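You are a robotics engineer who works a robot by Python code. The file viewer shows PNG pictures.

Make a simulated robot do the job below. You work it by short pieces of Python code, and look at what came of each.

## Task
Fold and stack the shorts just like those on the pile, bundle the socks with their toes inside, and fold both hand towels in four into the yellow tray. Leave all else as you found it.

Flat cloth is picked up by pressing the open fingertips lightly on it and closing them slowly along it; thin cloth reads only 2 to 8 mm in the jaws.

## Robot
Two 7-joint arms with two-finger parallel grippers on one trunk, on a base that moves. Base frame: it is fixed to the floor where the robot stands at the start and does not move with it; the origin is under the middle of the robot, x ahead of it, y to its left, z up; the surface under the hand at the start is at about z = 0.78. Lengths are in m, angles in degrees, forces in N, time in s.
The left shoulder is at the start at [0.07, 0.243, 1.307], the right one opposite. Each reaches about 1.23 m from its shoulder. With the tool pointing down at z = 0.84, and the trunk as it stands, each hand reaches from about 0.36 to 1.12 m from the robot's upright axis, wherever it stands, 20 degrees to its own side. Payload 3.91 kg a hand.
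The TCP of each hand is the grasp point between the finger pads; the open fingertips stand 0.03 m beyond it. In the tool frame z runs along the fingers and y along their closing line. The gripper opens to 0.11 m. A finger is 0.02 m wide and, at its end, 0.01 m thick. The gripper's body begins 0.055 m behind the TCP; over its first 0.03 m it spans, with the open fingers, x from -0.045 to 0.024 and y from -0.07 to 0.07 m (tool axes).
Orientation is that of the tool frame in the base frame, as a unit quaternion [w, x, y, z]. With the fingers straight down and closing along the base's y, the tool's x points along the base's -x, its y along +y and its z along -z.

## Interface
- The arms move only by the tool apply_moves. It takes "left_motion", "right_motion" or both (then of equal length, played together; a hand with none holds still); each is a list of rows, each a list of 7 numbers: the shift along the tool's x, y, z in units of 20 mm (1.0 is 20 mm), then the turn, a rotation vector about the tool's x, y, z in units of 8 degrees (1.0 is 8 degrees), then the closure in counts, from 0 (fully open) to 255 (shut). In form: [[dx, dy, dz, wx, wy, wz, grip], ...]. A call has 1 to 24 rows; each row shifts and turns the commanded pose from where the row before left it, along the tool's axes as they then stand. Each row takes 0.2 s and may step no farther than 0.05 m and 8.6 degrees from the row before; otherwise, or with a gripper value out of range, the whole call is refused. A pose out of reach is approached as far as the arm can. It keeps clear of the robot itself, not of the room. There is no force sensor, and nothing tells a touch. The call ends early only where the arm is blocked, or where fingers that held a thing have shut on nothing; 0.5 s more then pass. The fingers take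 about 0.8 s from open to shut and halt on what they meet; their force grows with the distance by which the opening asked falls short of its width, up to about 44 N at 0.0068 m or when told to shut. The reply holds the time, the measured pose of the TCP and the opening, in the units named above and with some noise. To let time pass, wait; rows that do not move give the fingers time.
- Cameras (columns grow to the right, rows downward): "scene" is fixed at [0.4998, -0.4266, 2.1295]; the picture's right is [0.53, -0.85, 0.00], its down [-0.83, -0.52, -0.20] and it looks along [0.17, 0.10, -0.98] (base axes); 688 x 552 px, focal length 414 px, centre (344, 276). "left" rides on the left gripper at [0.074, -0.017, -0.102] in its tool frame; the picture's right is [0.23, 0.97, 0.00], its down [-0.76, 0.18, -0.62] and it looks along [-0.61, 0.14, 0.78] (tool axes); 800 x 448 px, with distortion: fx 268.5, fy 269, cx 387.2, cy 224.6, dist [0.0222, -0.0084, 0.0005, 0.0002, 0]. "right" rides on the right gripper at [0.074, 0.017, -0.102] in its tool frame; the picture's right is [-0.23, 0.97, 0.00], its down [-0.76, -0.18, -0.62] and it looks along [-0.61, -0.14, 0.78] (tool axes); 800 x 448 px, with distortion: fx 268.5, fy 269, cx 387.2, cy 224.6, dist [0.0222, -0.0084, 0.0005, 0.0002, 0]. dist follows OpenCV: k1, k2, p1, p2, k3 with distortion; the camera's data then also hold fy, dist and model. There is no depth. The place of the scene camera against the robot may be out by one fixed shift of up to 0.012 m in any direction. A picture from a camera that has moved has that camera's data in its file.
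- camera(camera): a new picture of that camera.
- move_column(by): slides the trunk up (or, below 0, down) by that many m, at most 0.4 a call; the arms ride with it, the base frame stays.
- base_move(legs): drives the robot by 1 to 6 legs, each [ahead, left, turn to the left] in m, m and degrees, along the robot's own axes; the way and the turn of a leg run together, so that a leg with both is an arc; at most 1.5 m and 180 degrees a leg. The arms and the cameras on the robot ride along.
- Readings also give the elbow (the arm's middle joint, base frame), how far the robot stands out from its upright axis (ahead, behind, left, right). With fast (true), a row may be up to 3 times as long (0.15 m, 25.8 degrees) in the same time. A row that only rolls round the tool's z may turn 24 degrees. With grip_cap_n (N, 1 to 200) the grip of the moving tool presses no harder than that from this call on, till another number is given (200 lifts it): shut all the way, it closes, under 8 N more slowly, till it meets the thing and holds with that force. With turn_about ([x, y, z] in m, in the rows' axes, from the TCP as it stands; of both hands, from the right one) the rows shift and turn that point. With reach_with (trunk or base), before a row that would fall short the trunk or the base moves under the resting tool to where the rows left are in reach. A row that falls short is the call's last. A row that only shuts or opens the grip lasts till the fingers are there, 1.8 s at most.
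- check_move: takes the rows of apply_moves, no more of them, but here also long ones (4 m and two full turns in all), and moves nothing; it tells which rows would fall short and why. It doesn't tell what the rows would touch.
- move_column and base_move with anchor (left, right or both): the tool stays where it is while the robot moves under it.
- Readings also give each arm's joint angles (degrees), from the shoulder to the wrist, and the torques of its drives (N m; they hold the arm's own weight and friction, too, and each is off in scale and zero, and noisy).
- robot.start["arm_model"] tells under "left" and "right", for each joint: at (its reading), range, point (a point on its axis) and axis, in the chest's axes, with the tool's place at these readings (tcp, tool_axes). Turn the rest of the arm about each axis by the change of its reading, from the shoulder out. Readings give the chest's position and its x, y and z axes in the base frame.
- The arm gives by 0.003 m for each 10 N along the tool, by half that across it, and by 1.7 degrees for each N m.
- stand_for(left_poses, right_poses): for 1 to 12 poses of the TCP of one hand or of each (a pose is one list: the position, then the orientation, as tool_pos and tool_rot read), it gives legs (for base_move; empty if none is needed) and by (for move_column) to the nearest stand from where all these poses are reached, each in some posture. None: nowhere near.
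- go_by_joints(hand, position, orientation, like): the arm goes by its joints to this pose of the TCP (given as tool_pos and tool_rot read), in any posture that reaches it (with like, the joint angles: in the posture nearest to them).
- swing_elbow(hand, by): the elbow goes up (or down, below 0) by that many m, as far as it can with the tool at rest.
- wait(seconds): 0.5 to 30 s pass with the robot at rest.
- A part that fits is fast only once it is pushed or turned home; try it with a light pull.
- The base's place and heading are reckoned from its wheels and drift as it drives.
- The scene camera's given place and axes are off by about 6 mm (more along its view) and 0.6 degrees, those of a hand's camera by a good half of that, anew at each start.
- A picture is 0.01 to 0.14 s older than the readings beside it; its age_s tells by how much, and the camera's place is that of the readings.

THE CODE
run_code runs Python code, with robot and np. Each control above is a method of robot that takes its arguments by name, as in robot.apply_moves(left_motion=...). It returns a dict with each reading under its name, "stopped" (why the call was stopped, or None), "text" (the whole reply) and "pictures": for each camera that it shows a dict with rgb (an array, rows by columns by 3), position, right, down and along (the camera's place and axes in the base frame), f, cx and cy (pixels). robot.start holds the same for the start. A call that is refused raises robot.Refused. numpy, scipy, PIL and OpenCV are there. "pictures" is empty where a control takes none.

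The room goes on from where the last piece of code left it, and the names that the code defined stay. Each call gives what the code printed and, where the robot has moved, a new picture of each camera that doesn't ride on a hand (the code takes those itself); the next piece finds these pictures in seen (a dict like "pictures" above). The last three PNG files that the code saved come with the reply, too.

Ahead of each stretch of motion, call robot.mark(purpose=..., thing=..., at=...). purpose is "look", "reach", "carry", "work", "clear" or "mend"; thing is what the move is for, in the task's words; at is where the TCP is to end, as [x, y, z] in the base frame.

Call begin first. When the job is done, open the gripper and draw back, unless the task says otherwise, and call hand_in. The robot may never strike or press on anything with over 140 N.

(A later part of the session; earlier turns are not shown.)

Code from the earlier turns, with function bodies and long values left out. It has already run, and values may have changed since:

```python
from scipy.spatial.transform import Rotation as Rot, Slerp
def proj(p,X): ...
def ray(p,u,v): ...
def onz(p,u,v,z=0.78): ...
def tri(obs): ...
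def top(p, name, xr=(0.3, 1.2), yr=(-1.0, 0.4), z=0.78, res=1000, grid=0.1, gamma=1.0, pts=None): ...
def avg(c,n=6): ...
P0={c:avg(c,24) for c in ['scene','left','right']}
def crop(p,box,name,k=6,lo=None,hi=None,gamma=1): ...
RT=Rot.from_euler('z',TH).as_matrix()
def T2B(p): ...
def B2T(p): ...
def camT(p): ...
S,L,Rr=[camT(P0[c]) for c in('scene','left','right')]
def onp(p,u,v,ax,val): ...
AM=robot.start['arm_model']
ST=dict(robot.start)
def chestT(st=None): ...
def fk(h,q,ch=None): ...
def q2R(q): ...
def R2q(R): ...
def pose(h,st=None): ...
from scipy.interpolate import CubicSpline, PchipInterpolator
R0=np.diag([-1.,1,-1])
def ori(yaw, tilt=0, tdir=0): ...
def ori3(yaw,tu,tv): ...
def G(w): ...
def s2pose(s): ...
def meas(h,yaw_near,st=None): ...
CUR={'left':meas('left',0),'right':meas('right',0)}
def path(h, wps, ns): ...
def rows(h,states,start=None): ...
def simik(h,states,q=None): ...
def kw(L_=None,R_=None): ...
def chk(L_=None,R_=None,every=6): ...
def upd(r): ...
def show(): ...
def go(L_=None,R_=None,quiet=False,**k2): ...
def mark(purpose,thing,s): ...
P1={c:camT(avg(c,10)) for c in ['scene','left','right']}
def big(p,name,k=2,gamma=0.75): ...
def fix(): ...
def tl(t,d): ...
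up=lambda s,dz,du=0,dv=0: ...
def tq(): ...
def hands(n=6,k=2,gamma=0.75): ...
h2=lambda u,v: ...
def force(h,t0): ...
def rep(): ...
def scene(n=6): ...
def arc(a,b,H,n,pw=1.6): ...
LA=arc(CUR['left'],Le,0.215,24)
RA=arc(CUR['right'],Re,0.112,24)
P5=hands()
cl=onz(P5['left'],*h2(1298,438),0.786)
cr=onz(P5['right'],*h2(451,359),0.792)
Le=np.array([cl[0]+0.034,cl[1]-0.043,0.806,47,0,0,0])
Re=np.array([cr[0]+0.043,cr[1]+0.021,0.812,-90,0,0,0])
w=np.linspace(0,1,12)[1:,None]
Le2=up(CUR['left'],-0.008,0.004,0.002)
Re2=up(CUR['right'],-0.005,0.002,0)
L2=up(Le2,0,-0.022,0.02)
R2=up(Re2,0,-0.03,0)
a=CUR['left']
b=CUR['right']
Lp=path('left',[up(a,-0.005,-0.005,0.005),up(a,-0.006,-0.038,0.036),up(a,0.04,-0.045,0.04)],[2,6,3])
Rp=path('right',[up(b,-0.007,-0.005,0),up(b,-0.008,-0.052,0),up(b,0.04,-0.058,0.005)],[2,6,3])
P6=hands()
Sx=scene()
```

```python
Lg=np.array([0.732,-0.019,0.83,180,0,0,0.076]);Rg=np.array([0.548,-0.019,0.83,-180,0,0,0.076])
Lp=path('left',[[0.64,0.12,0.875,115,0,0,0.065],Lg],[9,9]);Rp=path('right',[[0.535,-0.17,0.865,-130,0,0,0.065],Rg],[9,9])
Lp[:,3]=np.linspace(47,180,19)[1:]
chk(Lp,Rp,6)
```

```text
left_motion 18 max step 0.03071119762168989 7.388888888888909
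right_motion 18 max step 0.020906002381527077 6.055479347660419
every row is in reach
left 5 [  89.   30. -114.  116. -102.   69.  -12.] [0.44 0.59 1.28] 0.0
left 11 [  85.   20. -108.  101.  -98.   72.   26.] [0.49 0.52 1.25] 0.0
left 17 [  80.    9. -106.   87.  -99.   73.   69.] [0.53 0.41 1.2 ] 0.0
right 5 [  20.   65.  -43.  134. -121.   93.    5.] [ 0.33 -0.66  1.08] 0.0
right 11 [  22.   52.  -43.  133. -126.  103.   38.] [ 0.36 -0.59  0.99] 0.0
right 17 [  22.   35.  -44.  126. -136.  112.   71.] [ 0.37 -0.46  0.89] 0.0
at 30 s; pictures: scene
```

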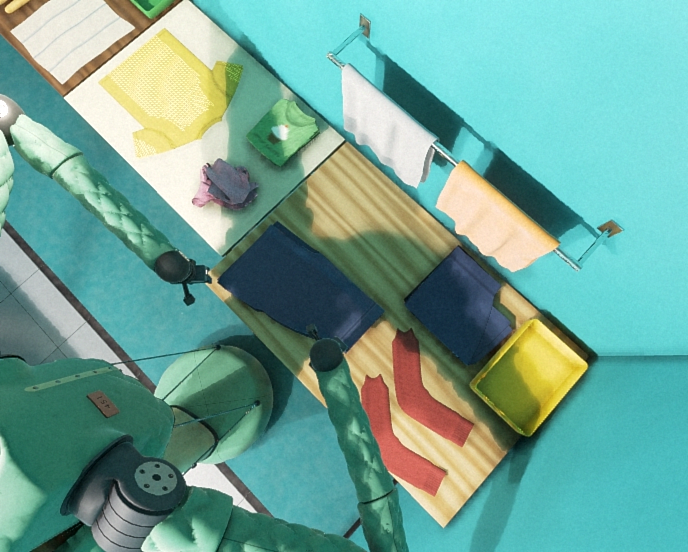

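```python
def chest_at(u,v,hd,dz=0):
    C=Rot.from_euler('z',hd,degrees=True).as_matrix()@Rot.from_euler('y',0.5,degrees=True).as_matrix()
    return np.array([u,v,1.306+dz])+C@np.array([0.012,-0.001,0]),C
def sim(h,states,q,ch=None):
    q=np.array(q,float); rg=np.array(AM[h]['range']); log=[]
    for s in states:
        pt,Rt=s2pose(s)
        for it in range(15):
            p,R,pts,ax=fk(h,q,ch)
            e=np.r_[pt-p,0.3*Rot.from_matrix(Rt@R.T).as_rotvec()]
            J=np.vstack([np.cross(ax,p-pts).T,0.3*ax.T])
            q=np.clip(q+np.degrees(J.T@np.linalg.solve(J@J.T+1e-4*np.eye(6),e)),rg[:,0],rg[:,1])
        log.append((q.copy(),pts[3],np.linalg.norm(e)))
    return log
def swing(h,q,by,ch=None):
    q=np.array(q,float);p0,R_0,pts,ax=fk(h,q,ch);z1=pts[3][2]+by
    for it in range(200):
        p,R,pts,ax=fk(h,q,ch)
        e=np.r_[p0-p,0.3*Rot.from_matrix(R_0@R.T).as_rotvec(),np.clip(z1-pts[3][2],-.01,.01)]
        Je=np.cross(ax,pts[3]-pts).T[2].copy();Je[3:]=0
        J=np.vstack([np.cross(ax,p-pts).T,0.3*ax.T,Je])
        q=q+np.degrees(J.T@np.linalg.solve(J@J.T+1e-4*np.eye(7),e))
    return q
def seg(s0,wps,ns):
    S_=np.array([s0]+[np.array(w,float) for w in wps],float); t=np.r_[0,np.cumsum(ns)]; tt=np.arange(1,t[-1]+1)
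    if len(S_)==2: return S_[0]+(S_[1]-S_[0])*(tt/t[-1])[:,None]
    return PchipInterpolator(t,S_,axis=0)(tt)
def pr(h,lg,ev=6):
    for i in list(range(ev-1,len(lg)-1,ev))+[len(lg)-1]: print(' ',h,i,lg[i][0].round(0),lg[i][1].round(2),round(lg[i][2],4))
def st_of(h,q,ch,yaw):
    p,R,_,_=fk(h,q,ch); return meas(h,yaw,{h+'_tool_pos':T2B(p),h+'_tool_rot':R2q(RT@R),h+'_gripper_width':0})
ch2=chest_at(0.05,-0.04,-8)
for h,Pp,g,by,v in(('left',Lp,Lg,0,-0.357),('right',Rp,Rg,0.15,-0.541)):
    q=swing(h,ST[h+'_joint angles'],by);print(h,'swung',q.round(),fk(h,q)[2][3].round(2))
    lg=sim(h,np.vstack([Pp,seg(g,[up(g,-0.045)],[3]),seg(g,[up(g,0.26)],[8])]),q);pr(h,lg,7)
    q=lg[-1][0]; s0=st_of(h,q,ch2,g[3]);print(' after base',s0.round(2),fk(h,q,ch2)[2][3].round(2))
    y=g[3]+90
    A=seg(s0,[[0.85,v,1.09,y,30,0,0],[1.075,v,1.04,y,75,0,0],[0.87,v,0.835,y,62,0,0]],[16,12,12])
    pr(h,sim(h,A,q,ch2),6)
print(tri([(camT(P0['scene']),310+690/4,1012/4),(camT(P0['left']),368/4,140+180/4)]))
print(tri([(camT(P0['scene']),310+135/4,515/4),(P1['left'],*h2(351,289))]))
for z in(1.1,1.12,1.14):print(onz(P1['right'],*h2(1490,215),z),onz(P1['right'],*h2(1290,362),z),onz(S,310+590/4,932/4,z),onz(S,310+690/4,1012/4,z))
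```

```text
left swung [  90.   37. -125.  134. -117.   65.  -42.] [0.39 0.64 1.28]
  left 6 [  88.   28. -113.  113. -101.   69.   -6.] [0.45 0.58 1.28] 0.0
  left 13 [  84.   17. -107.   96.  -98.   72.   40.] [0.5  0.48 1.24] 0.0
  left 20 [  78.    8. -107.   84. -101.   71.   68.] [0.52 0.4  1.18] 0.0
  left 27 [ 93.  11. -96.  94. -88.  84.  70.] [0.53 0.44 1.33] 0.0
  left 28 [ 95.  11. -95.  94. -86.  86.  70.] [0.53 0.44 1.34] 0.0
 after base [  0.73  -0.31   1.09 159.8   -0.11  -0.1    0.  ] [0.7  0.19 1.34]
  left 5 [ 97.   8. -98.  92. -91.  83. 132.] [0.69 0.16 1.36] 0.0
  left 11 [  97.    6.  -99.   89. -104.   83.  172.] [0.69 0.14 1.36] 0.0076
  left 17 [  78.    5.  -79.   86. -140.   95.  172.] [0.68 0.13 1.2 ] 0.0
  left 23 [  77.    4.  -88.   73. -164.   77.  172.] [0.68 0.12 1.18] 0.0336
  left 29 [  77.    2.  -96.   66. -164.   70.  172.] [0.68 0.1  1.18] 0.0934
  left 35 [  70.    4.  -96.   74. -164.   75.  172.] [0.66 0.12 1.12] 0.122
  left 39 [  61.    5.  -94.   83. -164.   82.  172.] [0.63 0.14 1.04] 0.1253
right swung [  92.   75. -125.  133. -114.   65.  -15.] [ 0.39 -0.69  1.29]
  right 6 [  89.   68. -121.  134. -114.   68.   24.] [ 0.45 -0.65  1.28] 0.0
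  right 13 [  83.   55. -115.  132. -114.   71.   70.] [ 0.54 -0.56  1.25] 0.0
  right 20 [  76.   44. -112.  123. -118.   70.   98.] [ 0.58 -0.48  1.19] 0.0
  right 27 [ 95.  49. -99. 134. -92.  84.  97.] [ 0.57 -0.52  1.33] 0.0
  right 28 [ 97.  49. -98. 134. -88.  85.  97.] [ 0.57 -0.52  1.35] 0.0
 after base [   0.56   -0.25    1.09 -200.2    -0.11   -0.1     0.  ] [ 0.41 -0.72  1.35]
  right 5 [ 97.  62. -98. 123. -94.  82.  13.] [ 0.31 -0.78  1.34] 0.0
  right 11 [  96.   65.  -99.  111. -102.   70.  -41.] [ 0.28 -0.79  1.33] 0.0
  right 17 [  93.   61.  -98.  101. -113.   54.  -49.] [ 0.32 -0.78  1.32] 0.0
  right 23 [  79.   53.  -90.   88. -153.   31.  -25.] [ 0.38 -0.74  1.24] 0.0
  right 29 [  52.   43.  -54.   81. -164.   27.  -40.] [ 0.38 -0.68  1.07] 0.0041
  right 35 [  33.   42.  -37.   89. -164.   29.  -52.] [ 0.29 -0.66  0.98] 0.0022
  right 39 [  21.   48.  -35.   98. -163.   34.  -50.] [ 0.2  -0.69  0.97] 0.0
(array([ 1.0567, -0.3708,  1.0501]), [0.019756758728737524, 0.019756758728737535])
(array([1.0102, 0.113 , 1.1231]), [0.0019129336536294148, 0.001912933653629453])
[ 1.0573 -0.2689  1.1   ] [ 1.0429 -0.3703  1.1   ] [ 1.0135 -0.2976  1.1   ] [ 1.018  -0.3788  1.1   ]
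[ 1.0247 -0.2754  1.12  ] [ 1.0114 -0.3687  1.12  ] [ 1.005  -0.2979  1.12  ] [ 1.0095 -0.3775  1.12  ]
[ 0.9921 -0.2819  1.14  ] [ 0.98   -0.3671  1.14  ] [ 0.9966 -0.2982  1.14  ] [ 1.001  -0.3762  1.14  ]
at 30 s; pictures: none, as the robot has not moved
```

```python
def R2s(R,yaw_near):
    z=R[:,2]; tilt=np.degrees(np.arccos(np.clip(-z[2],-1,1))); td=np.arctan2(z[1],z[0])
    Rz=ori(0,tilt,np.degrees(td))@R0; M=Rz.T@R@R0; yaw=np.degrees(np.arctan2(M[1,0],M[0,0]))
    yaw+=360*np.round((yaw_near-yaw)/360); return [yaw,tilt*np.cos(td),tilt*np.sin(td)]
def Rgen(yaw,lean,pitch,pdir=0):
    # lean: about the closing axis, + = fingers point toward the camera side; pitch: fingers toward heading pdir
    return ori(0,pitch,pdir)@R0@ori(yaw)@Rot.from_euler('y',lean,degrees=True).as_matrix()
def conv(A,lean):
    # rows: u,v,z,yaw,pitch,pdir,opening -> states
    return np.array([[*a[:3],*R2s(Rgen(a[3],lean,a[4],a[5]),a[3]),a[6]] for a in np.atleast_2d(A)])
def margin(h,lg):
    rg=np.array(AM[h]['range']);Q=np.array([l[0] for l in lg]);E=np.array([l[1] for l in lg])
    m=np.minimum(Q-rg[:,0],rg[:,1]-Q).min(0)
    return 'margin %s elbow zmin %.2f vmin %.2f err %.3f maxdq %.0f'%(m.round(),E[:,2].min(),E[:,1].min(),max(l[2] for l in lg),np.abs(np.diff(Q,axis=0)).max())
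for h,y0,u0,v,leans,bys in(('left',0,0.732,-0.357,(20,28),(-0.1,0,0.1)),('right',-180,0.548,-0.541,(15,20),(0,0.03,0.06,0.12))):
  for lean in leans:
    for by in bys:
        q=swing(h,ST[h+'_joint angles'],by) if by else ST[h+'_joint angles']
        g=conv([u0,-0.019,0.83,y0,0,0,0.076],lean)[0]
        lg=sim(h,np.vstack([seg(CUR[h],[g],[18]),seg(g,[up(g,-0.045)],[3]),seg(g,[up(g,0.26)],[8])]),q)
        q=lg[-1][0]; s0=st_of(h,q,ch2,y0); s0[3:]=[y0-20.2,0,0,0]
        y=y0+90
        A=conv(seg(s0,[[0.85,v,1.09,y,30,0,0],[1.07,v,1.04,y,68,0,0],[0.87,v,0.835,y,60,0,0]],[16,12,12]),lean)
        l2=sim(h,A,q,ch2)
        print(h,lean,by,'\n   ',margin(h,lg),'\n   ',margin(h,l2))
```

```text
left 20 -0.1 
    margin [80. 27. 39. 14. 48. 16. 46.] elbow zmin 1.14 vmin 0.36 err 0.000 maxdq 5 
    margin [74. 17.  6. 48.  0. 20. 65.] elbow zmin 1.27 vmin 0.04 err 0.010 maxdq 10
left 20 0 
    margin [72. 25. 23. 14. 52. 24. 45.] elbow zmin 1.20 vmin 0.35 err 0.000 maxdq 5 
    margin [58. 17.  6. 48.  0. 28. 62.] elbow zmin 1.32 vmin 0.04 err 0.007 maxdq 10
left 20 0.1 
    margin [65. 22.  8. 14. 54. 31. 43.] elbow zmin 1.24 vmin 0.33 err 0.000 maxdq 6 
    margin [39. 12.  0. 48.  1. 35. 58.] elbow zmin 1.34 vmin 0.01 err 0.004 maxdq 10
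left 28 -0.1 
    margin [82. 25. 39. 14. 49. 11. 42.] elbow zmin 1.13 vmin 0.34 err 0.000 maxdq 6 
    margin [69. 14.  0. 47.  0. 16. 63.] elbow zmin 1.25 vmin 0.02 err 0.065 maxdq 10
left 28 0 
    margin [74. 23. 23. 14. 52. 19. 40.] elbow zmin 1.18 vmin 0.33 err 0.000 maxdq 6 
    margin [57. 14.  0. 47.  0. 23. 59.] elbow zmin 1.32 vmin 0.02 err 0.063 maxdq 10
left 28 0.1 
    margin [67. 21.  8. 14. 55. 24. 38.] elbow zmin 1.22 vmin 0.31 err 0.000 maxdq 6 
    margin [33.  3.  0. 46. 97. 29. 54.] elbow zmin 1.34 vmin -0.06 err 0.174 maxdq 23
right 15 0 
    margin [80. 56. 89.  3.  6.  0. 76.] elbow zmin 0.87 vmin -0.69 err 0.008 maxdq 9 
    margin [96. 67. 90.  4. 36.  7. 83.] elbow zmin 1.03 vmin -0.80 err 0.000 maxdq 15
right 15 0.03 
    margin [88. 60. 89.  3. 11.  0. 76.] elbow zmin 0.91 vmin -0.69 err 0.004 maxdq 8 
    margin [96. 67. 90.  4. 36.  7. 83.] elbow zmin 1.03 vmin -0.80 err 0.000 maxdq 15
right 15 0.06 
    margin [99. 65. 75.  3. 16.  0. 76.] elbow zmin 0.97 vmin -0.69 err 0.001 maxdq 7 
    margin [96. 67. 90.  4. 36.  7. 83.] elbow zmin 1.03 vmin -0.80 err 0.000 maxdq 15
right 15 0.12 
    margin [89. 70. 38.  3. 24. 16. 70.] elbow zmin 1.10 vmin -0.69 err 0.000 maxdq 7 
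    margin [89. 72. 66.  4. 27. 21. 86.] elbow zmin 1.08 vmin -0.81 err 0.000 maxdq 16
right 20 0 
    margin [79. 56. 86.  1.  0.  0. 76.] elbow zmin 0.86 vmin -0.69 err 0.011 maxdq 9 
    margin [99. 67. 88.  2. 45.  8. 68.] elbow zmin 1.05 vmin -0.80 err 0.000 maxdq 15
right 20 0.03 
    margin [86. 60. 86.  1.  4.  0. 76.] elbow zmin 0.90 vmin -0.69 err 0.006 maxdq 8 
    margin [99. 67. 88.  2. 45.  8. 68.] elbow zmin 1.05 vmin -0.80 err 0.000 maxdq 15
right 20 0.06 
    margin [97. 64. 75.  1.  9.  0. 76.] elbow zmin 0.96 vmin -0.69 err 0.002 maxdq 7 
    margin [99. 67. 88.  2. 45.  8. 68.] elbow zmin 1.05 vmin -0.80 err 0.000 maxdq 15
right 20 0.12 
    margin [91. 69. 38.  1. 17. 13. 69.] elbow zmin 1.09 vmin -0.69 err 0.000 maxdq 7 
    margin [91. 71. 67.  2. 49. 20. 68.] elbow zmin 1.11 vmin -0.81 err 0.000 maxdq 16
at 30 s; pictures: none, as the robot has not moved
```

```python
BU,BV,BH=0.09,0.015,-16
ch2=chest_at(BU,BV,BH)
qR=np.array(ST['right_joint angles'],float)
for f in np.linspace(0,1,15)[1:]:
    l=sim('right',[CUR['right']],qR,chest_at(BU*f,BV*f,12.2+(BH-12.2)*f));qR=l[0][0]
print('right after base',qR.round(),l[0][1].round(2))
qL=np.array(ST['left_joint angles'],float);sL=st_of('left',qL,ch2,20);print(sL.round(3),fk('left',qL,ch2)[2][3])
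for h,q0,s0,y0,u0,v,leans,bys in(('left',qL,sL,0,0.732,-0.357,(18,),(-0.25,-0.18,-0.1,0)),('right',qR,CUR['right'],-180,0.548,-0.541,(15,20),(0,0.06,0.12))):
  for lean in leans:
    for by in bys:
        q=swing(h,q0,by,ch2) if by else q0
        g=conv([u0,-0.019,0.83,y0,0,0,0.076],lean)[0]
        lg=sim(h,np.vstack([seg(s0,[g],[18]),seg(g,[up(g,-0.045)],[3])]),q,ch2)
        y=y0+90
        A=conv(seg([u0,-0.019,0.785,y0,0,0,0],[[u0+0.05,-0.019,1.06,y0,0,0,0],[0.85,v,1.09,y,30,0,0],[1.07,v,1.04,y,68,0,0],[0.87,v,0.835,y,60,0,0]],[9,16,12,12]),lean)
        l2=sim(h,A,lg[-1][0],ch2)
        print(h,lean,by,'\n   ',margin(h,lg),'\n   ',margin(h,l2))
        if by in(-0.18,0.06):pr(h,lg,10);pr(h,l2,6)
```

```text
right after base [  34.   43.  -57.  129. -127.  103.  -37.] [ 0.23 -0.64  0.97]
[ 0.559 -0.012  0.84  18.69   0.285 -0.39   0.   ] [0.7438 0.3984 1.281 ]
left 18 -0.25 
    margin [114.  65.  68.  11.  40.  20.  68.] elbow zmin 1.03 vmin 0.46 err 0.000 maxdq 2 
    margin [78. 27. 17. 34.  0.  8. 69.] elbow zmin 1.07 vmin 0.09 err 0.009 maxdq 9
left 18 -0.18 
    margin [104.  66.  54.  11.  43.  29.  69.] elbow zmin 1.10 vmin 0.45 err 0.000 maxdq 3 
    margin [78. 27. 17. 34.  0. 17. 70.] elbow zmin 1.13 vmin 0.09 err 0.007 maxdq 10
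  left 9 [  64.   46.  -91.  120. -105.   83.  -81.] [0.68 0.48 1.13] 0.0
  left 19 [  64.   43.  -89.  105.  -95.   82. -102.] [0.69 0.46 1.12] 0.0
  left 20 [  63.   43.  -90.  104.  -96.   81. -103.] [0.68 0.45 1.11] 0.0
  left 5 [ 76.  45. -82. 110. -82.  95. -99.] [0.71 0.47 1.21] 0.0
  left 11 [ 80.  42. -80. 106. -80.  96. -91.] [0.72 0.44 1.24] 0.0
  left 17 [ 82.  30. -81. 103. -97.  82. -40.] [0.76 0.33 1.24] 0.0
  left 23 [  83.   18.  -85.   99. -125.   79.    3.] [0.77 0.21 1.24] 0.0
  left 29 [  84.   18.  -91.   93. -146.   72.    3.] [0.77 0.21 1.25] 0.0
  left 35 [  86.   14. -104.   79. -164.   59.   13.] [0.77 0.18 1.26] 0.0069
  left 41 [  91.   10. -120.   80. -164.   59.   29.] [0.76 0.14 1.3 ] 0.0036
  left 47 [  89.    4. -130.   89. -164.   66.   43.] [0.75 0.1  1.27] 0.0006
  left 48 [  88.    4. -130.   90. -164.   68.   44.] [0.75 0.09 1.26] 0.0
left 18 -0.1 
    margin [92. 64. 39. 11. 46. 38. 70.] elbow zmin 1.18 vmin 0.44 err 0.000 maxdq 3 
    margin [73. 27. 17. 34.  0. 26. 70.] elbow zmin 1.20 vmin 0.09 err 0.004 maxdq 11
left 18 0 
    margin [77. 60. 22. 11. 49. 51. 69.] elbow zmin 1.26 vmin 0.40 err 0.000 maxdq 3 
    margin [56. 24. 12. 34.  2. 36. 66.] elbow zmin 1.29 vmin 0.06 err 0.000 maxdq 12
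right 15 0 
    margin [ 84.  39.  81.  13.   0.   1. 115.] elbow zmin 0.81 vmin -0.63 err 0.001 maxdq 8 
    margin [89. 38. 75. 11.  2.  0. 72.] elbow zmin 0.83 vmin -0.74 err 0.014 maxdq 15
right 15 0.06 
    margin [ 89.  40.  78.  13.   1.   4. 113.] elbow zmin 0.83 vmin -0.66 err 0.000 maxdq 6 
    margin [90. 39. 75. 11.  3.  0. 72.] elbow zmin 0.83 vmin -0.74 err 0.013 maxdq 15
  right 9 [  34.   31.  -67.  130. -142.  105.   23.] [ 0.29 -0.55  0.92] 0.0
  right 19 [  23.   18.  -67.  126. -163.  108.   58.] [ 0.27 -0.43  0.83] 0.0
  right 20 [  23.   19.  -67.  125. -163.  106.   58.] [ 0.26 -0.43  0.83] 0.0
  right 5 [  55.   17.  -72.  133. -128.  115.   83.] [ 0.48 -0.47  1.02] 0.0009
  right 11 [  63.   23.  -68.  131. -120.  109.   70.] [ 0.49 -0.53  1.09] 0.0
  right 17 [  63.   52.  -61.  122. -108.   81.   -6.] [ 0.3  -0.72  1.16] 0.0
  right 23 [ 64.  57. -58.  99. -97.  70. -72.] [ 0.26 -0.74  1.19] 0.0
  right 29 [  61.   49.  -56.   88. -105.   50.  -82.] [ 0.32 -0.7   1.14] 0.0
  right 35 [  58.   39.  -53.   74. -104.   29.  -98.] [ 0.37 -0.65  1.09] 0.0
  right 41 [  52.   41.  -54.   76. -104.   24. -100.] [ 0.34 -0.65  1.06] 0.0
  right 47 [  40.   50.  -54.   88. -112.   20.  -91.] [ 0.23 -0.68  1.04] 0.0
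  right 48 [  37.   52.  -54.   91. -113.   20.  -89.] [ 0.2  -0.69  1.04] 0.0
right 15 0.12 
    margin [ 99.  44.  65.  13.   8.   8. 102.] elbow zmin 0.88 vmin -0.68 err 0.000 maxdq 6 
    margin [101.  39.  72.  11.  11.   0.  72.] elbow zmin 0.89 vmin -0.74 err 0.004 maxdq 15
right 20 0 
    margin [ 84.  42.  72.  13.   0.   4. 107.] elbow zmin 0.82 vmin -0.63 err 0.002 maxdq 8 
    margin [96. 39. 74.  9.  2.  0. 57.] elbow zmin 0.86 vmin -0.74 err 0.009 maxdq 16
right 20 0.06 
    margin [ 90.  42.  72.  13.   0.   7. 107.] elbow zmin 0.84 vmin -0.66 err 0.002 maxdq 8 
    margin [96. 39. 74.  9.  2.  0. 57.] elbow zmin 0.86 vmin -0.74 err 0.009 maxdq 16
  right 9 [  33.   32.  -67.  131. -145.  104.   23.] [ 0.29 -0.56  0.92] 0.0
  right 19 [  28.   21.  -73.  127. -164.  103.   64.] [ 0.29 -0.46  0.85] 0.001
  right 20 [  28.   22.  -75.  126. -164.  101.   65.] [ 0.29 -0.47  0.86] 0.0011
  right 5 [  54.   17.  -73.  135. -135.  115.   82.] [ 0.48 -0.47  1.01] 0.002
  right 11 [  62.   23.  -69.  133. -125.  108.   70.] [ 0.49 -0.54  1.08] 0.0
  right 17 [  62.   54.  -61.  123. -107.   75.   -8.] [ 0.28 -0.72  1.17] 0.0
  right 23 [ 64.  57. -58.  97. -92.  69. -76.] [ 0.26 -0.74  1.19] 0.0
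  right 29 [ 61.  48. -55.  86. -97.  50. -89.] [ 0.32 -0.7   1.14] 0.0
  right 35 [  57.   38.  -50.   71.  -92.   32. -112.] [ 0.38 -0.64  1.08] 0.0
  right 41 [  51.   39.  -50.   74.  -91.   28. -115.] [ 0.35 -0.64  1.05] 0.0
  right 47 [  39.   49.  -51.   86.  -93.   23. -110.] [ 0.23 -0.68  1.03] 0.0
  right 48 [  36.   51.  -52.   88.  -94.   22. -108.] [ 0.2  -0.69  1.03] 0.0
right 20 0.12 
    margin [ 97.  44.  65.  13.   2.  10. 103.] elbow zmin 0.87 vmin -0.68 err 0.000 maxdq 6 
    margin [99. 39. 71.  9.  4.  0. 57.] elbow zmin 0.88 vmin -0.74 err 0.005 maxdq 16
at 30 s; pictures: none, as the robot has not moved
```

```python
BU,BV,BH=0.06,0.0,-6
ch2=chest_at(BU,BV,BH)
qR=np.array(ST['right_joint angles'],float)
for f in np.linspace(0,1,15)[1:]:
    l=sim('right',[CUR['right']],qR,chest_at(BU*f,BV*f,12.2+(BH-12.2)*f));qR=l[0][0]
print('right after base',qR.round(),l[0][1].round(2))
qL=np.array(ST['left_joint angles'],float);sL=st_of('left',qL,ch2,20);print(sL.round(3),fk('left',qL,ch2)[2][3])
for h,q0,s0,y0,u0,v,leans,bys in(('left',qL,sL,0,0.732,-0.357,(20,),(-0.2,-0.1,0)),('right',qR,CUR['right'],-180,0.548,-0.541,(13,),(0.12,0.2))):
  for lean in leans:
    for by in bys:
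        q=swing(h,q0,by,ch2) if by else q0
        g=conv([u0,-0.019,0.83,y0,0,0,0.076],lean)[0]
        lg=sim(h,np.vstack([seg(s0,[g],[18]),seg(g,[up(g,-0.045)],[3])]),q,ch2)
        y=y0+90
        A=conv(seg([u0,-0.019,0.785,y0,0,0,0],[[u0+0.08,-0.019,1.06,y0,0,0,0],[0.85,v,1.09,y,30,0,0],[1.07,v,1.04,y,68,0,0],[0.87,v,0.835,y,60,0,0]],[9,16,12,12]),lean)
        l2=sim(h,A,lg[-1][0],ch2)
        print(h,lean,by,'\n   ',margin(h,lg),'\n   ',margin(h,l2))
        if by in(-0.2,0.2):pr(h,lg,10);pr(h,l2,6)
```

```text
right after base [  30.   51.  -53.  130. -125.   99.  -32.] [ 0.26 -0.67  1.01]
[ 0.526  0.055  0.84  28.69   0.348 -0.335  0.   ] [0.6373 0.4911 1.281 ]
left 20 -0.2 
    margin [105.  53.  58.  12.  43.  24.  61.] elbow zmin 1.08 vmin 0.43 err 0.000 maxdq 3 
    margin [79. 16. 14. 48.  0. 11. 61.] elbow zmin 1.10 vmin 0.09 err 0.008 maxdq 10
  left 9 [  62.   39.  -87.  115. -105.   88.  -85.] [0.58 0.5  1.1 ] 0.0
  left 19 [  63.   31.  -86.   95.  -95.   89. -110.] [0.61 0.44 1.09] 0.0
  left 20 [  62.   30.  -86.   94.  -96.   88. -111.] [0.61 0.43 1.08] 0.0
  left 5 [  75.   31.  -79.   95.  -84.  101. -109.] [0.65 0.43 1.19] 0.0
  left 11 [  79.   28.  -77.   91.  -82.  102. -101.] [0.67 0.4  1.22] 0.0
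  left 17 [ 80.  18. -77.  91. -97.  84. -51.] [0.69 0.31 1.22] 0.0
  left 23 [  80.    7.  -81.   90. -126.   76.   -7.] [0.69 0.22 1.21] 0.0
  left 29 [  80.    7.  -87.   85. -146.   66.   -6.] [0.69 0.21 1.21] 0.0
  left 35 [  83.    3. -100.   68. -164.   49.    6.] [0.69 0.17 1.23] 0.0078
  left 41 [  90.   -1. -119.   70. -164.   48.   26.] [0.69 0.14 1.28] 0.0055
  left 47 [  90.   -6. -133.   81. -164.   56.   45.] [0.68 0.09 1.28] 0.0015
  left 48 [  89.   -7. -133.   83. -164.   58.   46.] [0.68 0.09 1.27] 0.0005
left 20 -0.1 
    margin [92. 53. 39. 12. 47. 36. 61.] elbow zmin 1.17 vmin 0.42 err 0.000 maxdq 3 
    margin [73. 16. 14. 48.  0. 22. 60.] elbow zmin 1.19 vmin 0.09 err 0.005 maxdq 11
left 20 0 
    margin [78. 49. 22. 12. 50. 46. 59.] elbow zmin 1.24 vmin 0.39 err 0.000 maxdq 4 
    margin [55. 15. 13. 48.  0. 31. 56.] elbow zmin 1.26 vmin 0.08 err 0.000 maxdq 12
right 13 0.12 
    margin [102.  50.  66.  13.  14.  10.  94.] elbow zmin 0.91 vmin -0.70 err 0.000 maxdq 6 
    margin [92. 46. 73. 13. 17.  0. 84.] elbow zmin 0.92 vmin -0.75 err 0.001 maxdq 14
right 13 0.2 
    margin [98. 52. 44. 13. 22. 20. 82.] elbow zmin 1.01 vmin -0.70 err 0.000 maxdq 7 
    margin [98. 49. 57. 13. 26.  9. 82.] elbow zmin 1.02 vmin -0.76 err 0.000 maxdq 15
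  right 9 [  64.   42.  -96.  131. -128.   85.   46.] [ 0.45 -0.62  1.12] 0.0
  right 19 [  53.   29.  -91.  126. -141.   93.   89.] [ 0.47 -0.52  1.01] 0.0
  right 20 [  52.   29.  -92.  125. -142.   92.   89.] [ 0.47 -0.52  1.01] 0.0
  right 5 [  66.   27.  -77.  131. -120.  105.   90.] [ 0.54 -0.51  1.11] 0.0
  right 11 [  70.   33.  -72.  128. -114.  102.   73.] [ 0.53 -0.55  1.16] 0.0
  right 17 [  69.   62.  -68.  122. -105.   77.   -3.] [ 0.33 -0.73  1.22] 0.0
  right 23 [ 68.  69. -66. 102. -96.  64. -68.] [ 0.27 -0.76  1.24] 0.0
  right 29 [  65.   62.  -65.   92. -105.   43.  -74.] [ 0.32 -0.73  1.2 ] 0.0
  right 35 [  61.   53.  -63.   78. -110.   21.  -81.] [ 0.38 -0.69  1.15] 0.0
  right 41 [  55.   54.  -63.   80. -115.   16.  -78.] [ 0.35 -0.69  1.13] 0.0
  right 47 [  36.   61.  -55.   91. -131.   15.  -64.] [ 0.25 -0.72  1.09] 0.0
  right 48 [  32.   62.  -53.   94. -134.   15.  -62.] [ 0.22 -0.73  1.09] 0.0
at 30 s; pictures: none, as the robot has not moved
```

```python
Lg=conv([0.732,-0.019,0.83,0,0,0,0.076],20)[0];Rg=conv([0.548,-0.019,0.83,-180,0,0,0.076],13)[0]
mark('reach','shorts',Lg)
r=robot.base_move(legs=[[0.061,0.019,-18.2]],anchor='right');upd(r);print(r['stopped'],ST['robot x, y, heading'])
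r=robot.swing_elbow(hand='right',by=0.2);upd(r);print(r['stopped'])
def sync():
    for h in CUR:
        w=CUR[h][6];CUR[h]=meas(h,CUR[h][3]);CUR[h][6]=w
sync();show()
P7={c:camT(avg(c,6)) for c in('left','right')}
top(P7['left'],'a.png',xr=(0.38,0.9),yr=(-0.45,0.3),res=2000,gamma=0.6,z=0.785);
top(P7['right'],'b.png',xr=(0.38,0.9),yr=(-0.45,0.3),res=2000,gamma=0.6,z=0.785);
top(P6['right'],'c.png',xr=(0.38,0.9),yr=(-0.45,0.3),res=2000,gamma=0.6,z=0.785);
```

```text
None [0.068, 0.005, -18.5]
None
left tip [ 0.531   0.0721  0.8368 28.6384  0.1074  0.04    0.0501] err mm [0. 0. 0.] elbow [0.64 0.51 1.28] q [  90.   37. -125.  134. -117.   66.  -42.]
right tip [  0.5553  -0.2654   0.8468 -90.1404  -0.1612  -0.017    0.0554] err mm [0. 0. 0.] elbow [ 0.35 -0.7   1.22] q [  76.   59. -105.  131. -115.   74.  -20.]
at 36 s; pictures: scene, a.png, b.png, c.png
```

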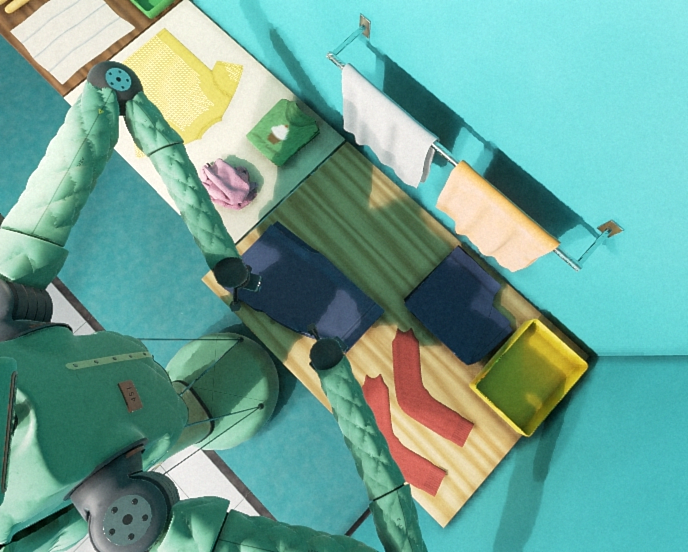

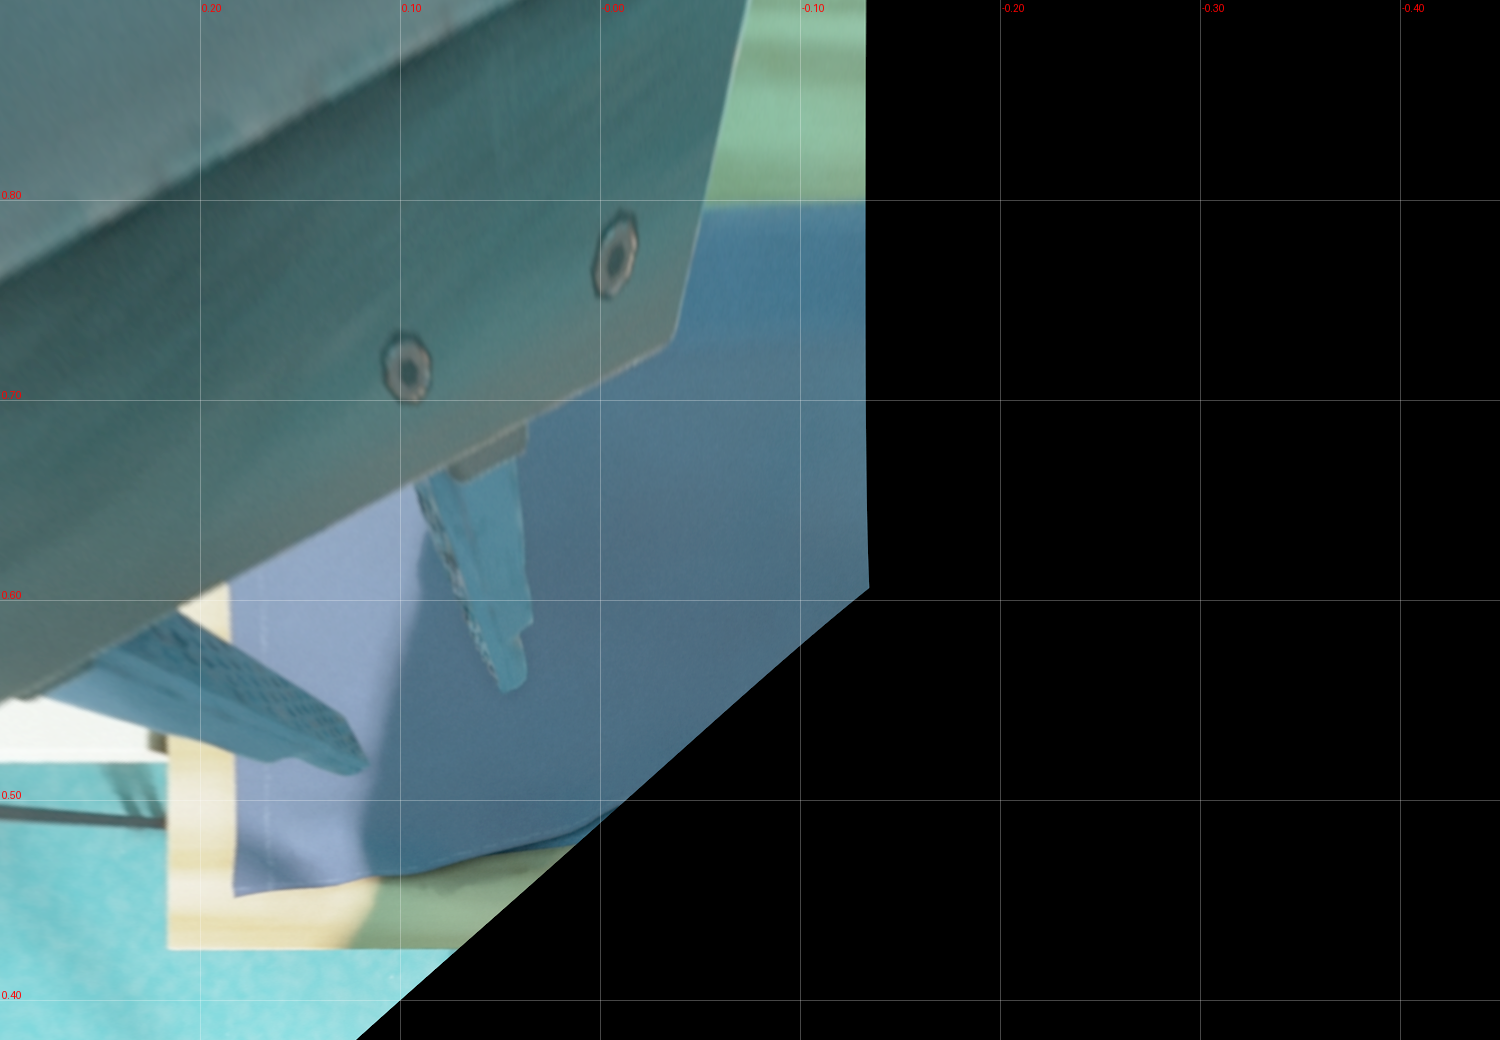

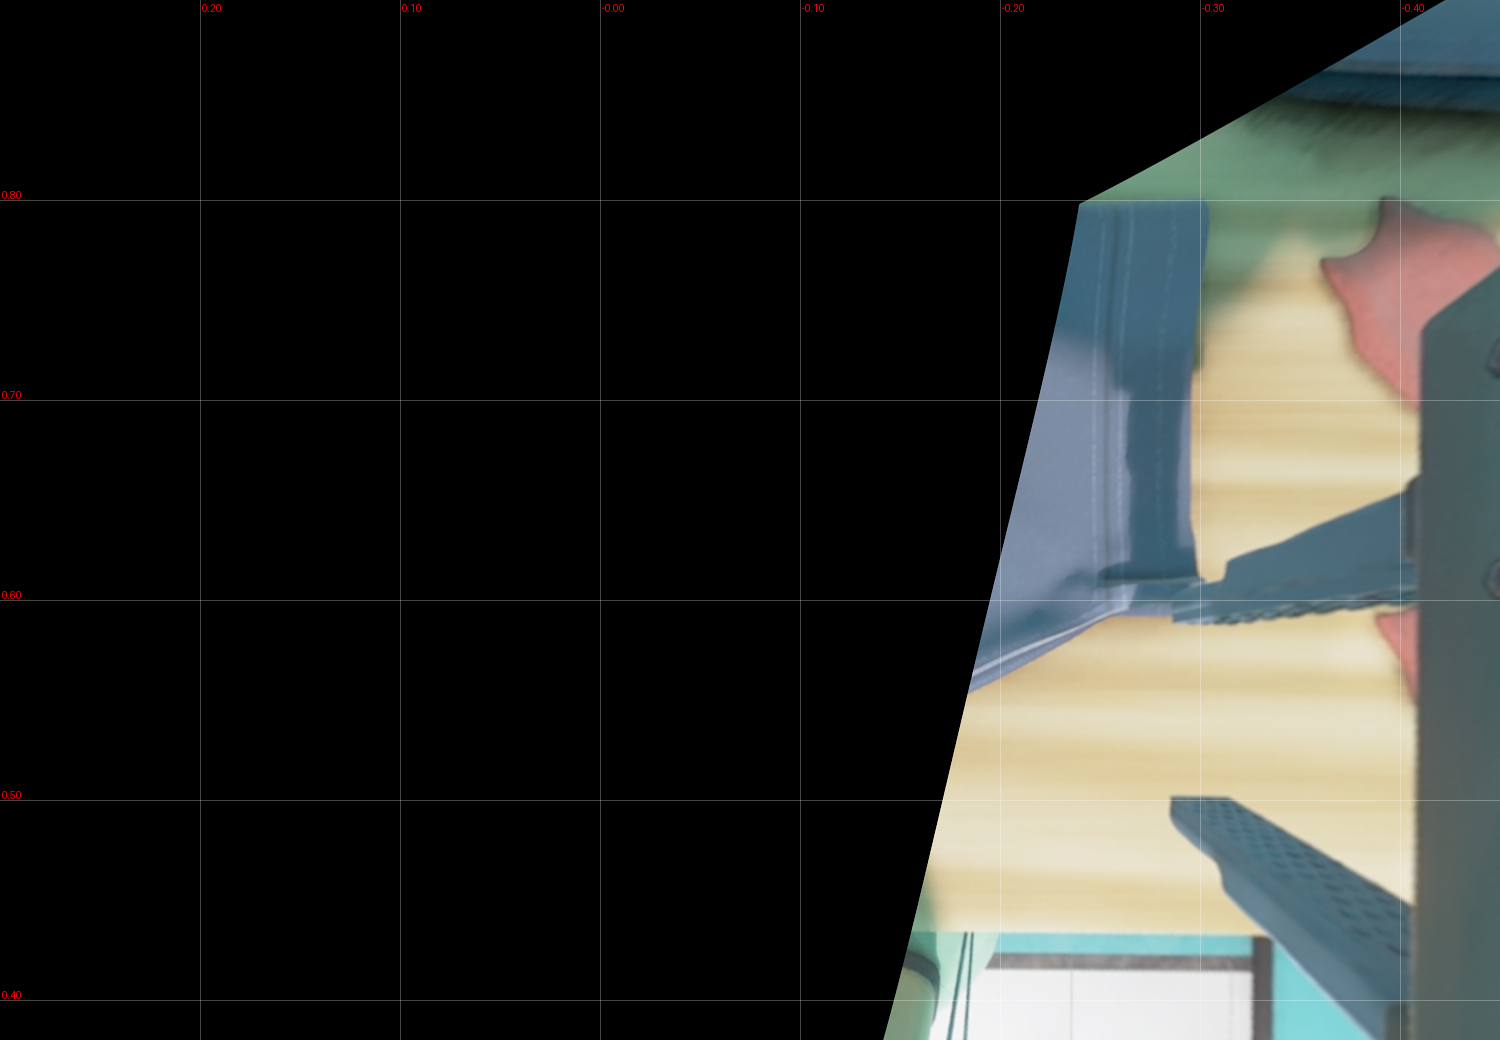

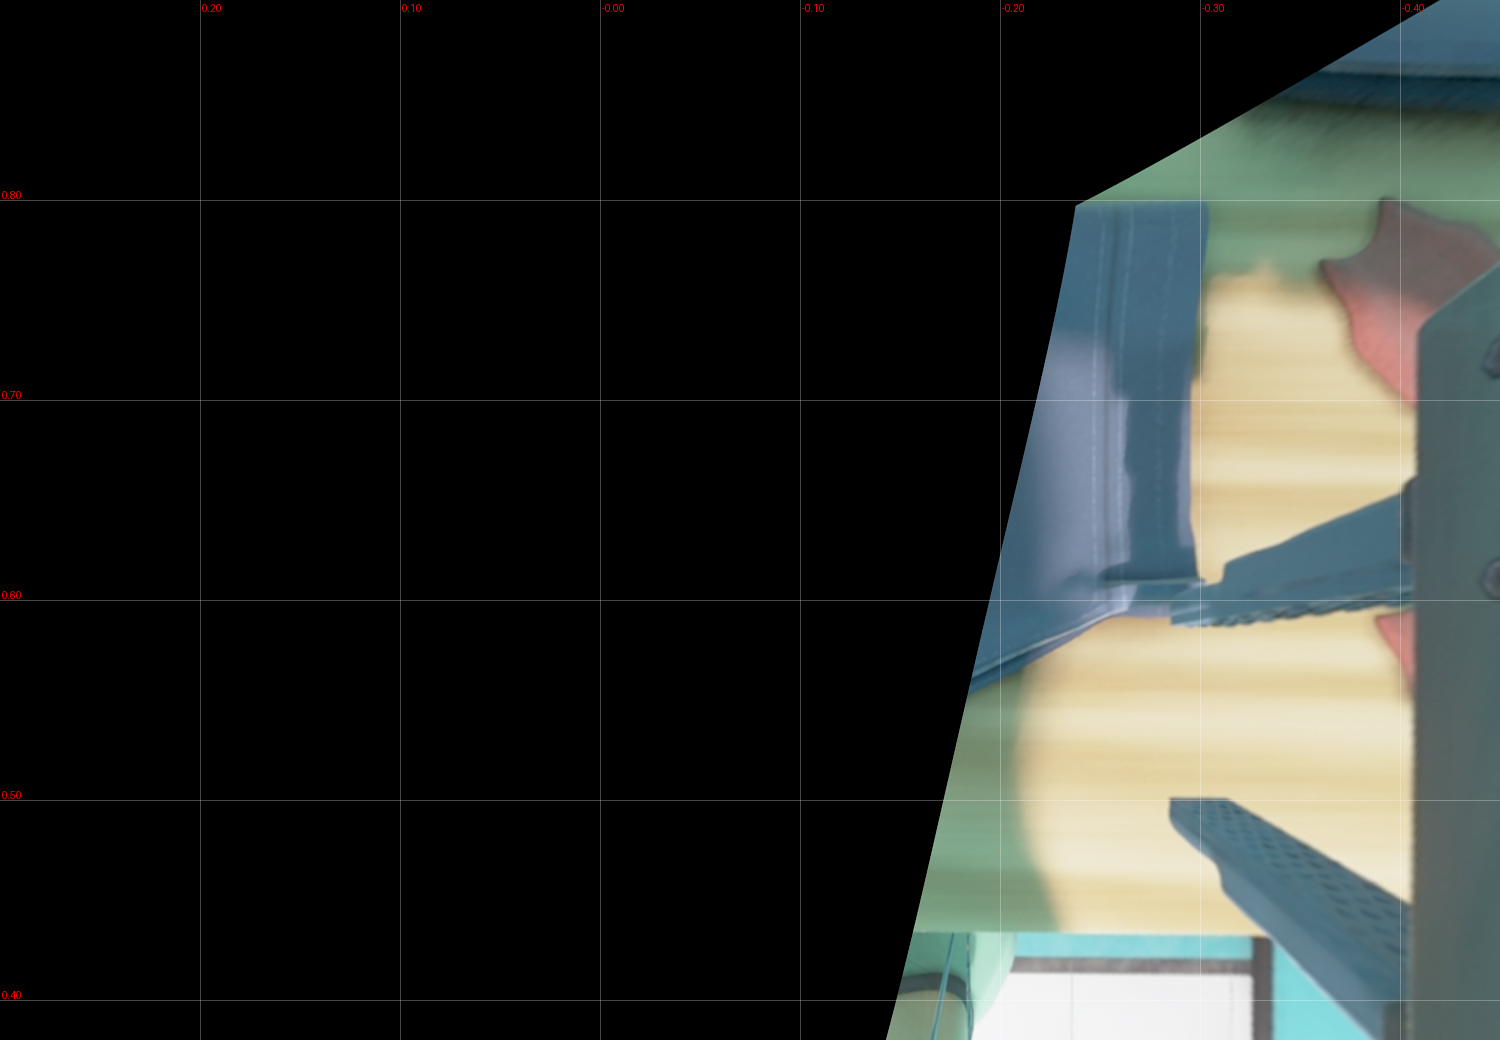

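```python
Lg=conv([0.728,-0.02,0.815,0,0,0,0.078],20)[0];Rg=conv([0.551,-0.02,0.815,-180,0,0,0.078],13)[0]
Lp=path('left',[up(Lg,0.04,0.005,0.01),Lg],[10,4]);Rp=path('right',[up(Rg,0.035,-0.01,-0.025),Rg],[11,3])
Rp[:,3]=np.linspace(CUR['right'][3],-180,15)[1:]
chk(Lp,Rp,7)
mark('reach','shorts',Lg)
go(Lp,Rp)
t0={h:np.array(ST[h+'_joint torques']) for h in CUR}
P8=hands()
```

```text
left_motion 14 max step 0.03840510770785404 5.839122148311331
right_motion 14 max step 0.028781078671161562 6.744738544200494
every row is in reach
left 6 [  91.   29. -118.  102.  -77.   67. -104.] [0.67 0.44 1.29] 0.0
left 13 [  87.   25. -117.   95.  -75.   68. -111.] [0.68 0.4  1.26] 0.0
right 6 [  66.   42.  -99.  134. -132.   85.   45.] [ 0.46 -0.6   1.13] 0.0
right 13 [  54.   32.  -91.  128. -139.   93.   88.] [ 0.46 -0.52  1.03] 0.0
left tip [  0.7284  -0.0208   0.8147  -0.0434 -20.036   -0.0483   0.0784] err mm [ 0.4 -0.8 -0.3] elbow [0.67 0.41 1.26] q [  87.   26. -116.   97.  -76.   68. -110.]
right tip [   0.5516   -0.0203    0.8142 -180.0474   13.0479    0.0033    0.0762] err mm [ 0.6 -0.3 -0.8] elbow [ 0.46 -0.52  1.02] q [  54.   32.  -91.  129. -140.   94.   89.]
at 40 s; pictures: scene, a.png, b.png
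```

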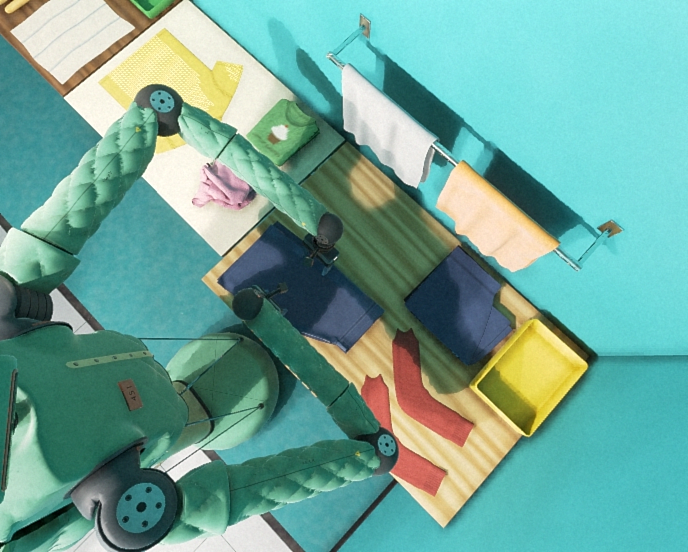

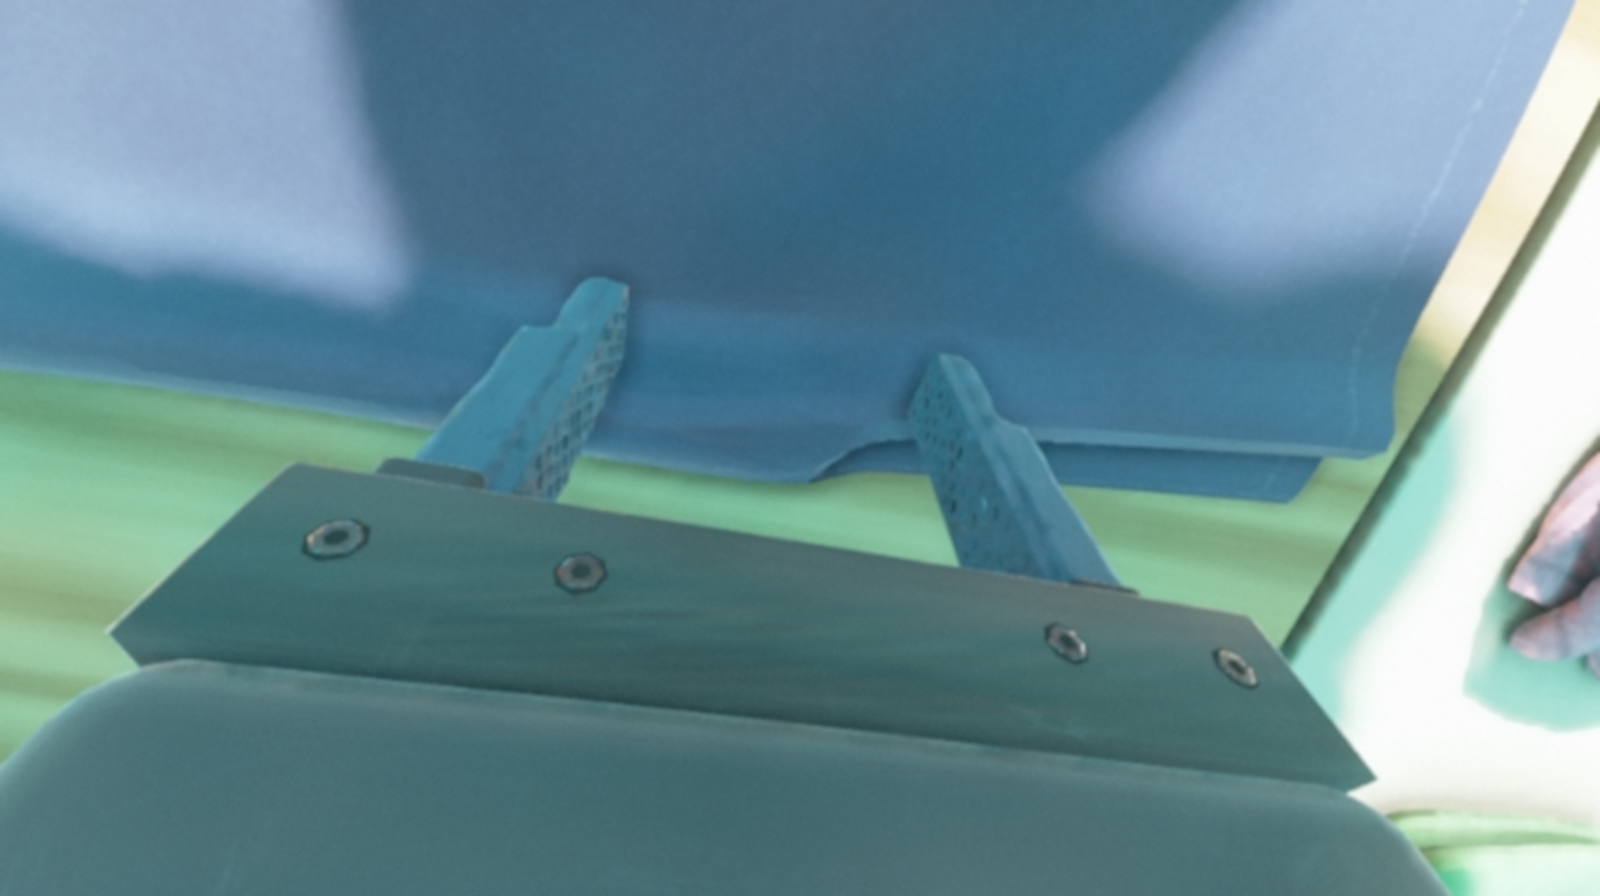

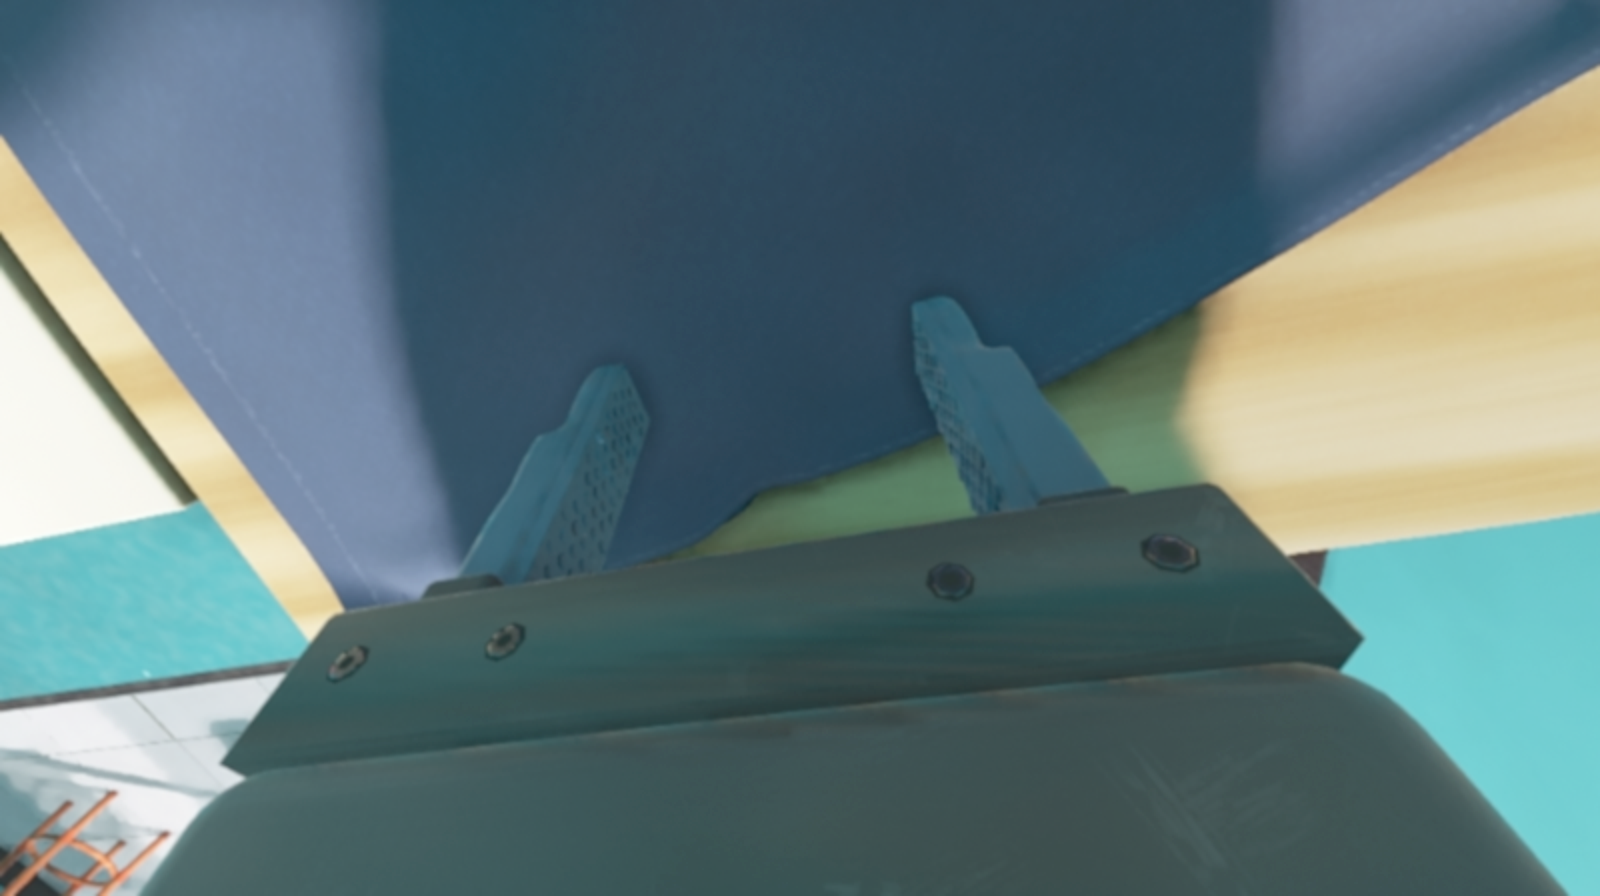

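```python
Lg=conv([0.718,-0.02,0.7845,0,0,0,0.078],20)[0];Rg=conv([0.546,-0.02,0.7835,-180,0,0,0.078],13)[0]
go(path('left',[up(Lg,0.008),Lg],[3,2]),path('right',[up(Rg,0.008),Rg],[3,2]),quiet=True);rep()
```

```text
left cmd z 0.7845 meas z 0.7874 err [ 0.6 -1.4  2.9] F [-0.4  0.5  7.1] w 0.077
right cmd z 0.7835 meas z 0.7863 err [ 0.4 -0.1  2.8] F [ 1.7 -2.2  9.6] w 0.0762
at 41 s; pictures: scene
```

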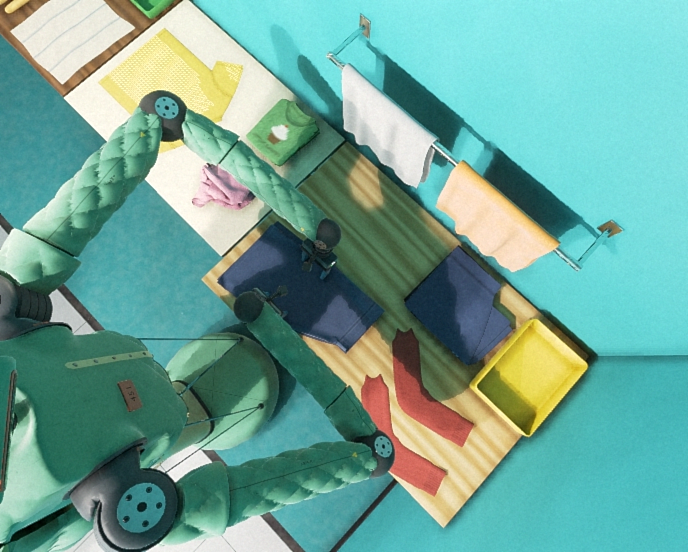

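```python
mark('work','shorts',CUR['left'])
L1=CUR['left'].copy();L1[6]=0;R1=CUR['right'].copy();R1[6]=0
go(np.vstack([path('left',[L1],[11]),L1]),np.vstack([path('right',[R1],[11]),R1]),quiet=True);rep()
P8=hands()
Sx=scene();top(Sx,'c.png',xr=(0.38,0.9),yr=(-0.45,0.3),res=2000,gamma=0.6,z=0.785);
```

```text
left cmd z 0.7845 meas z 0.7876 err [ 0.7 -1.1  3.1] F [-1.3 -2.6  5.9] w 0.0112
right cmd z 0.7835 meas z 0.7868 err [1.1 0.3 3.3] F [1.1 0.5 9.9] w 0.009
at 46 s; pictures: scene, a.png, b.png, c.png
```

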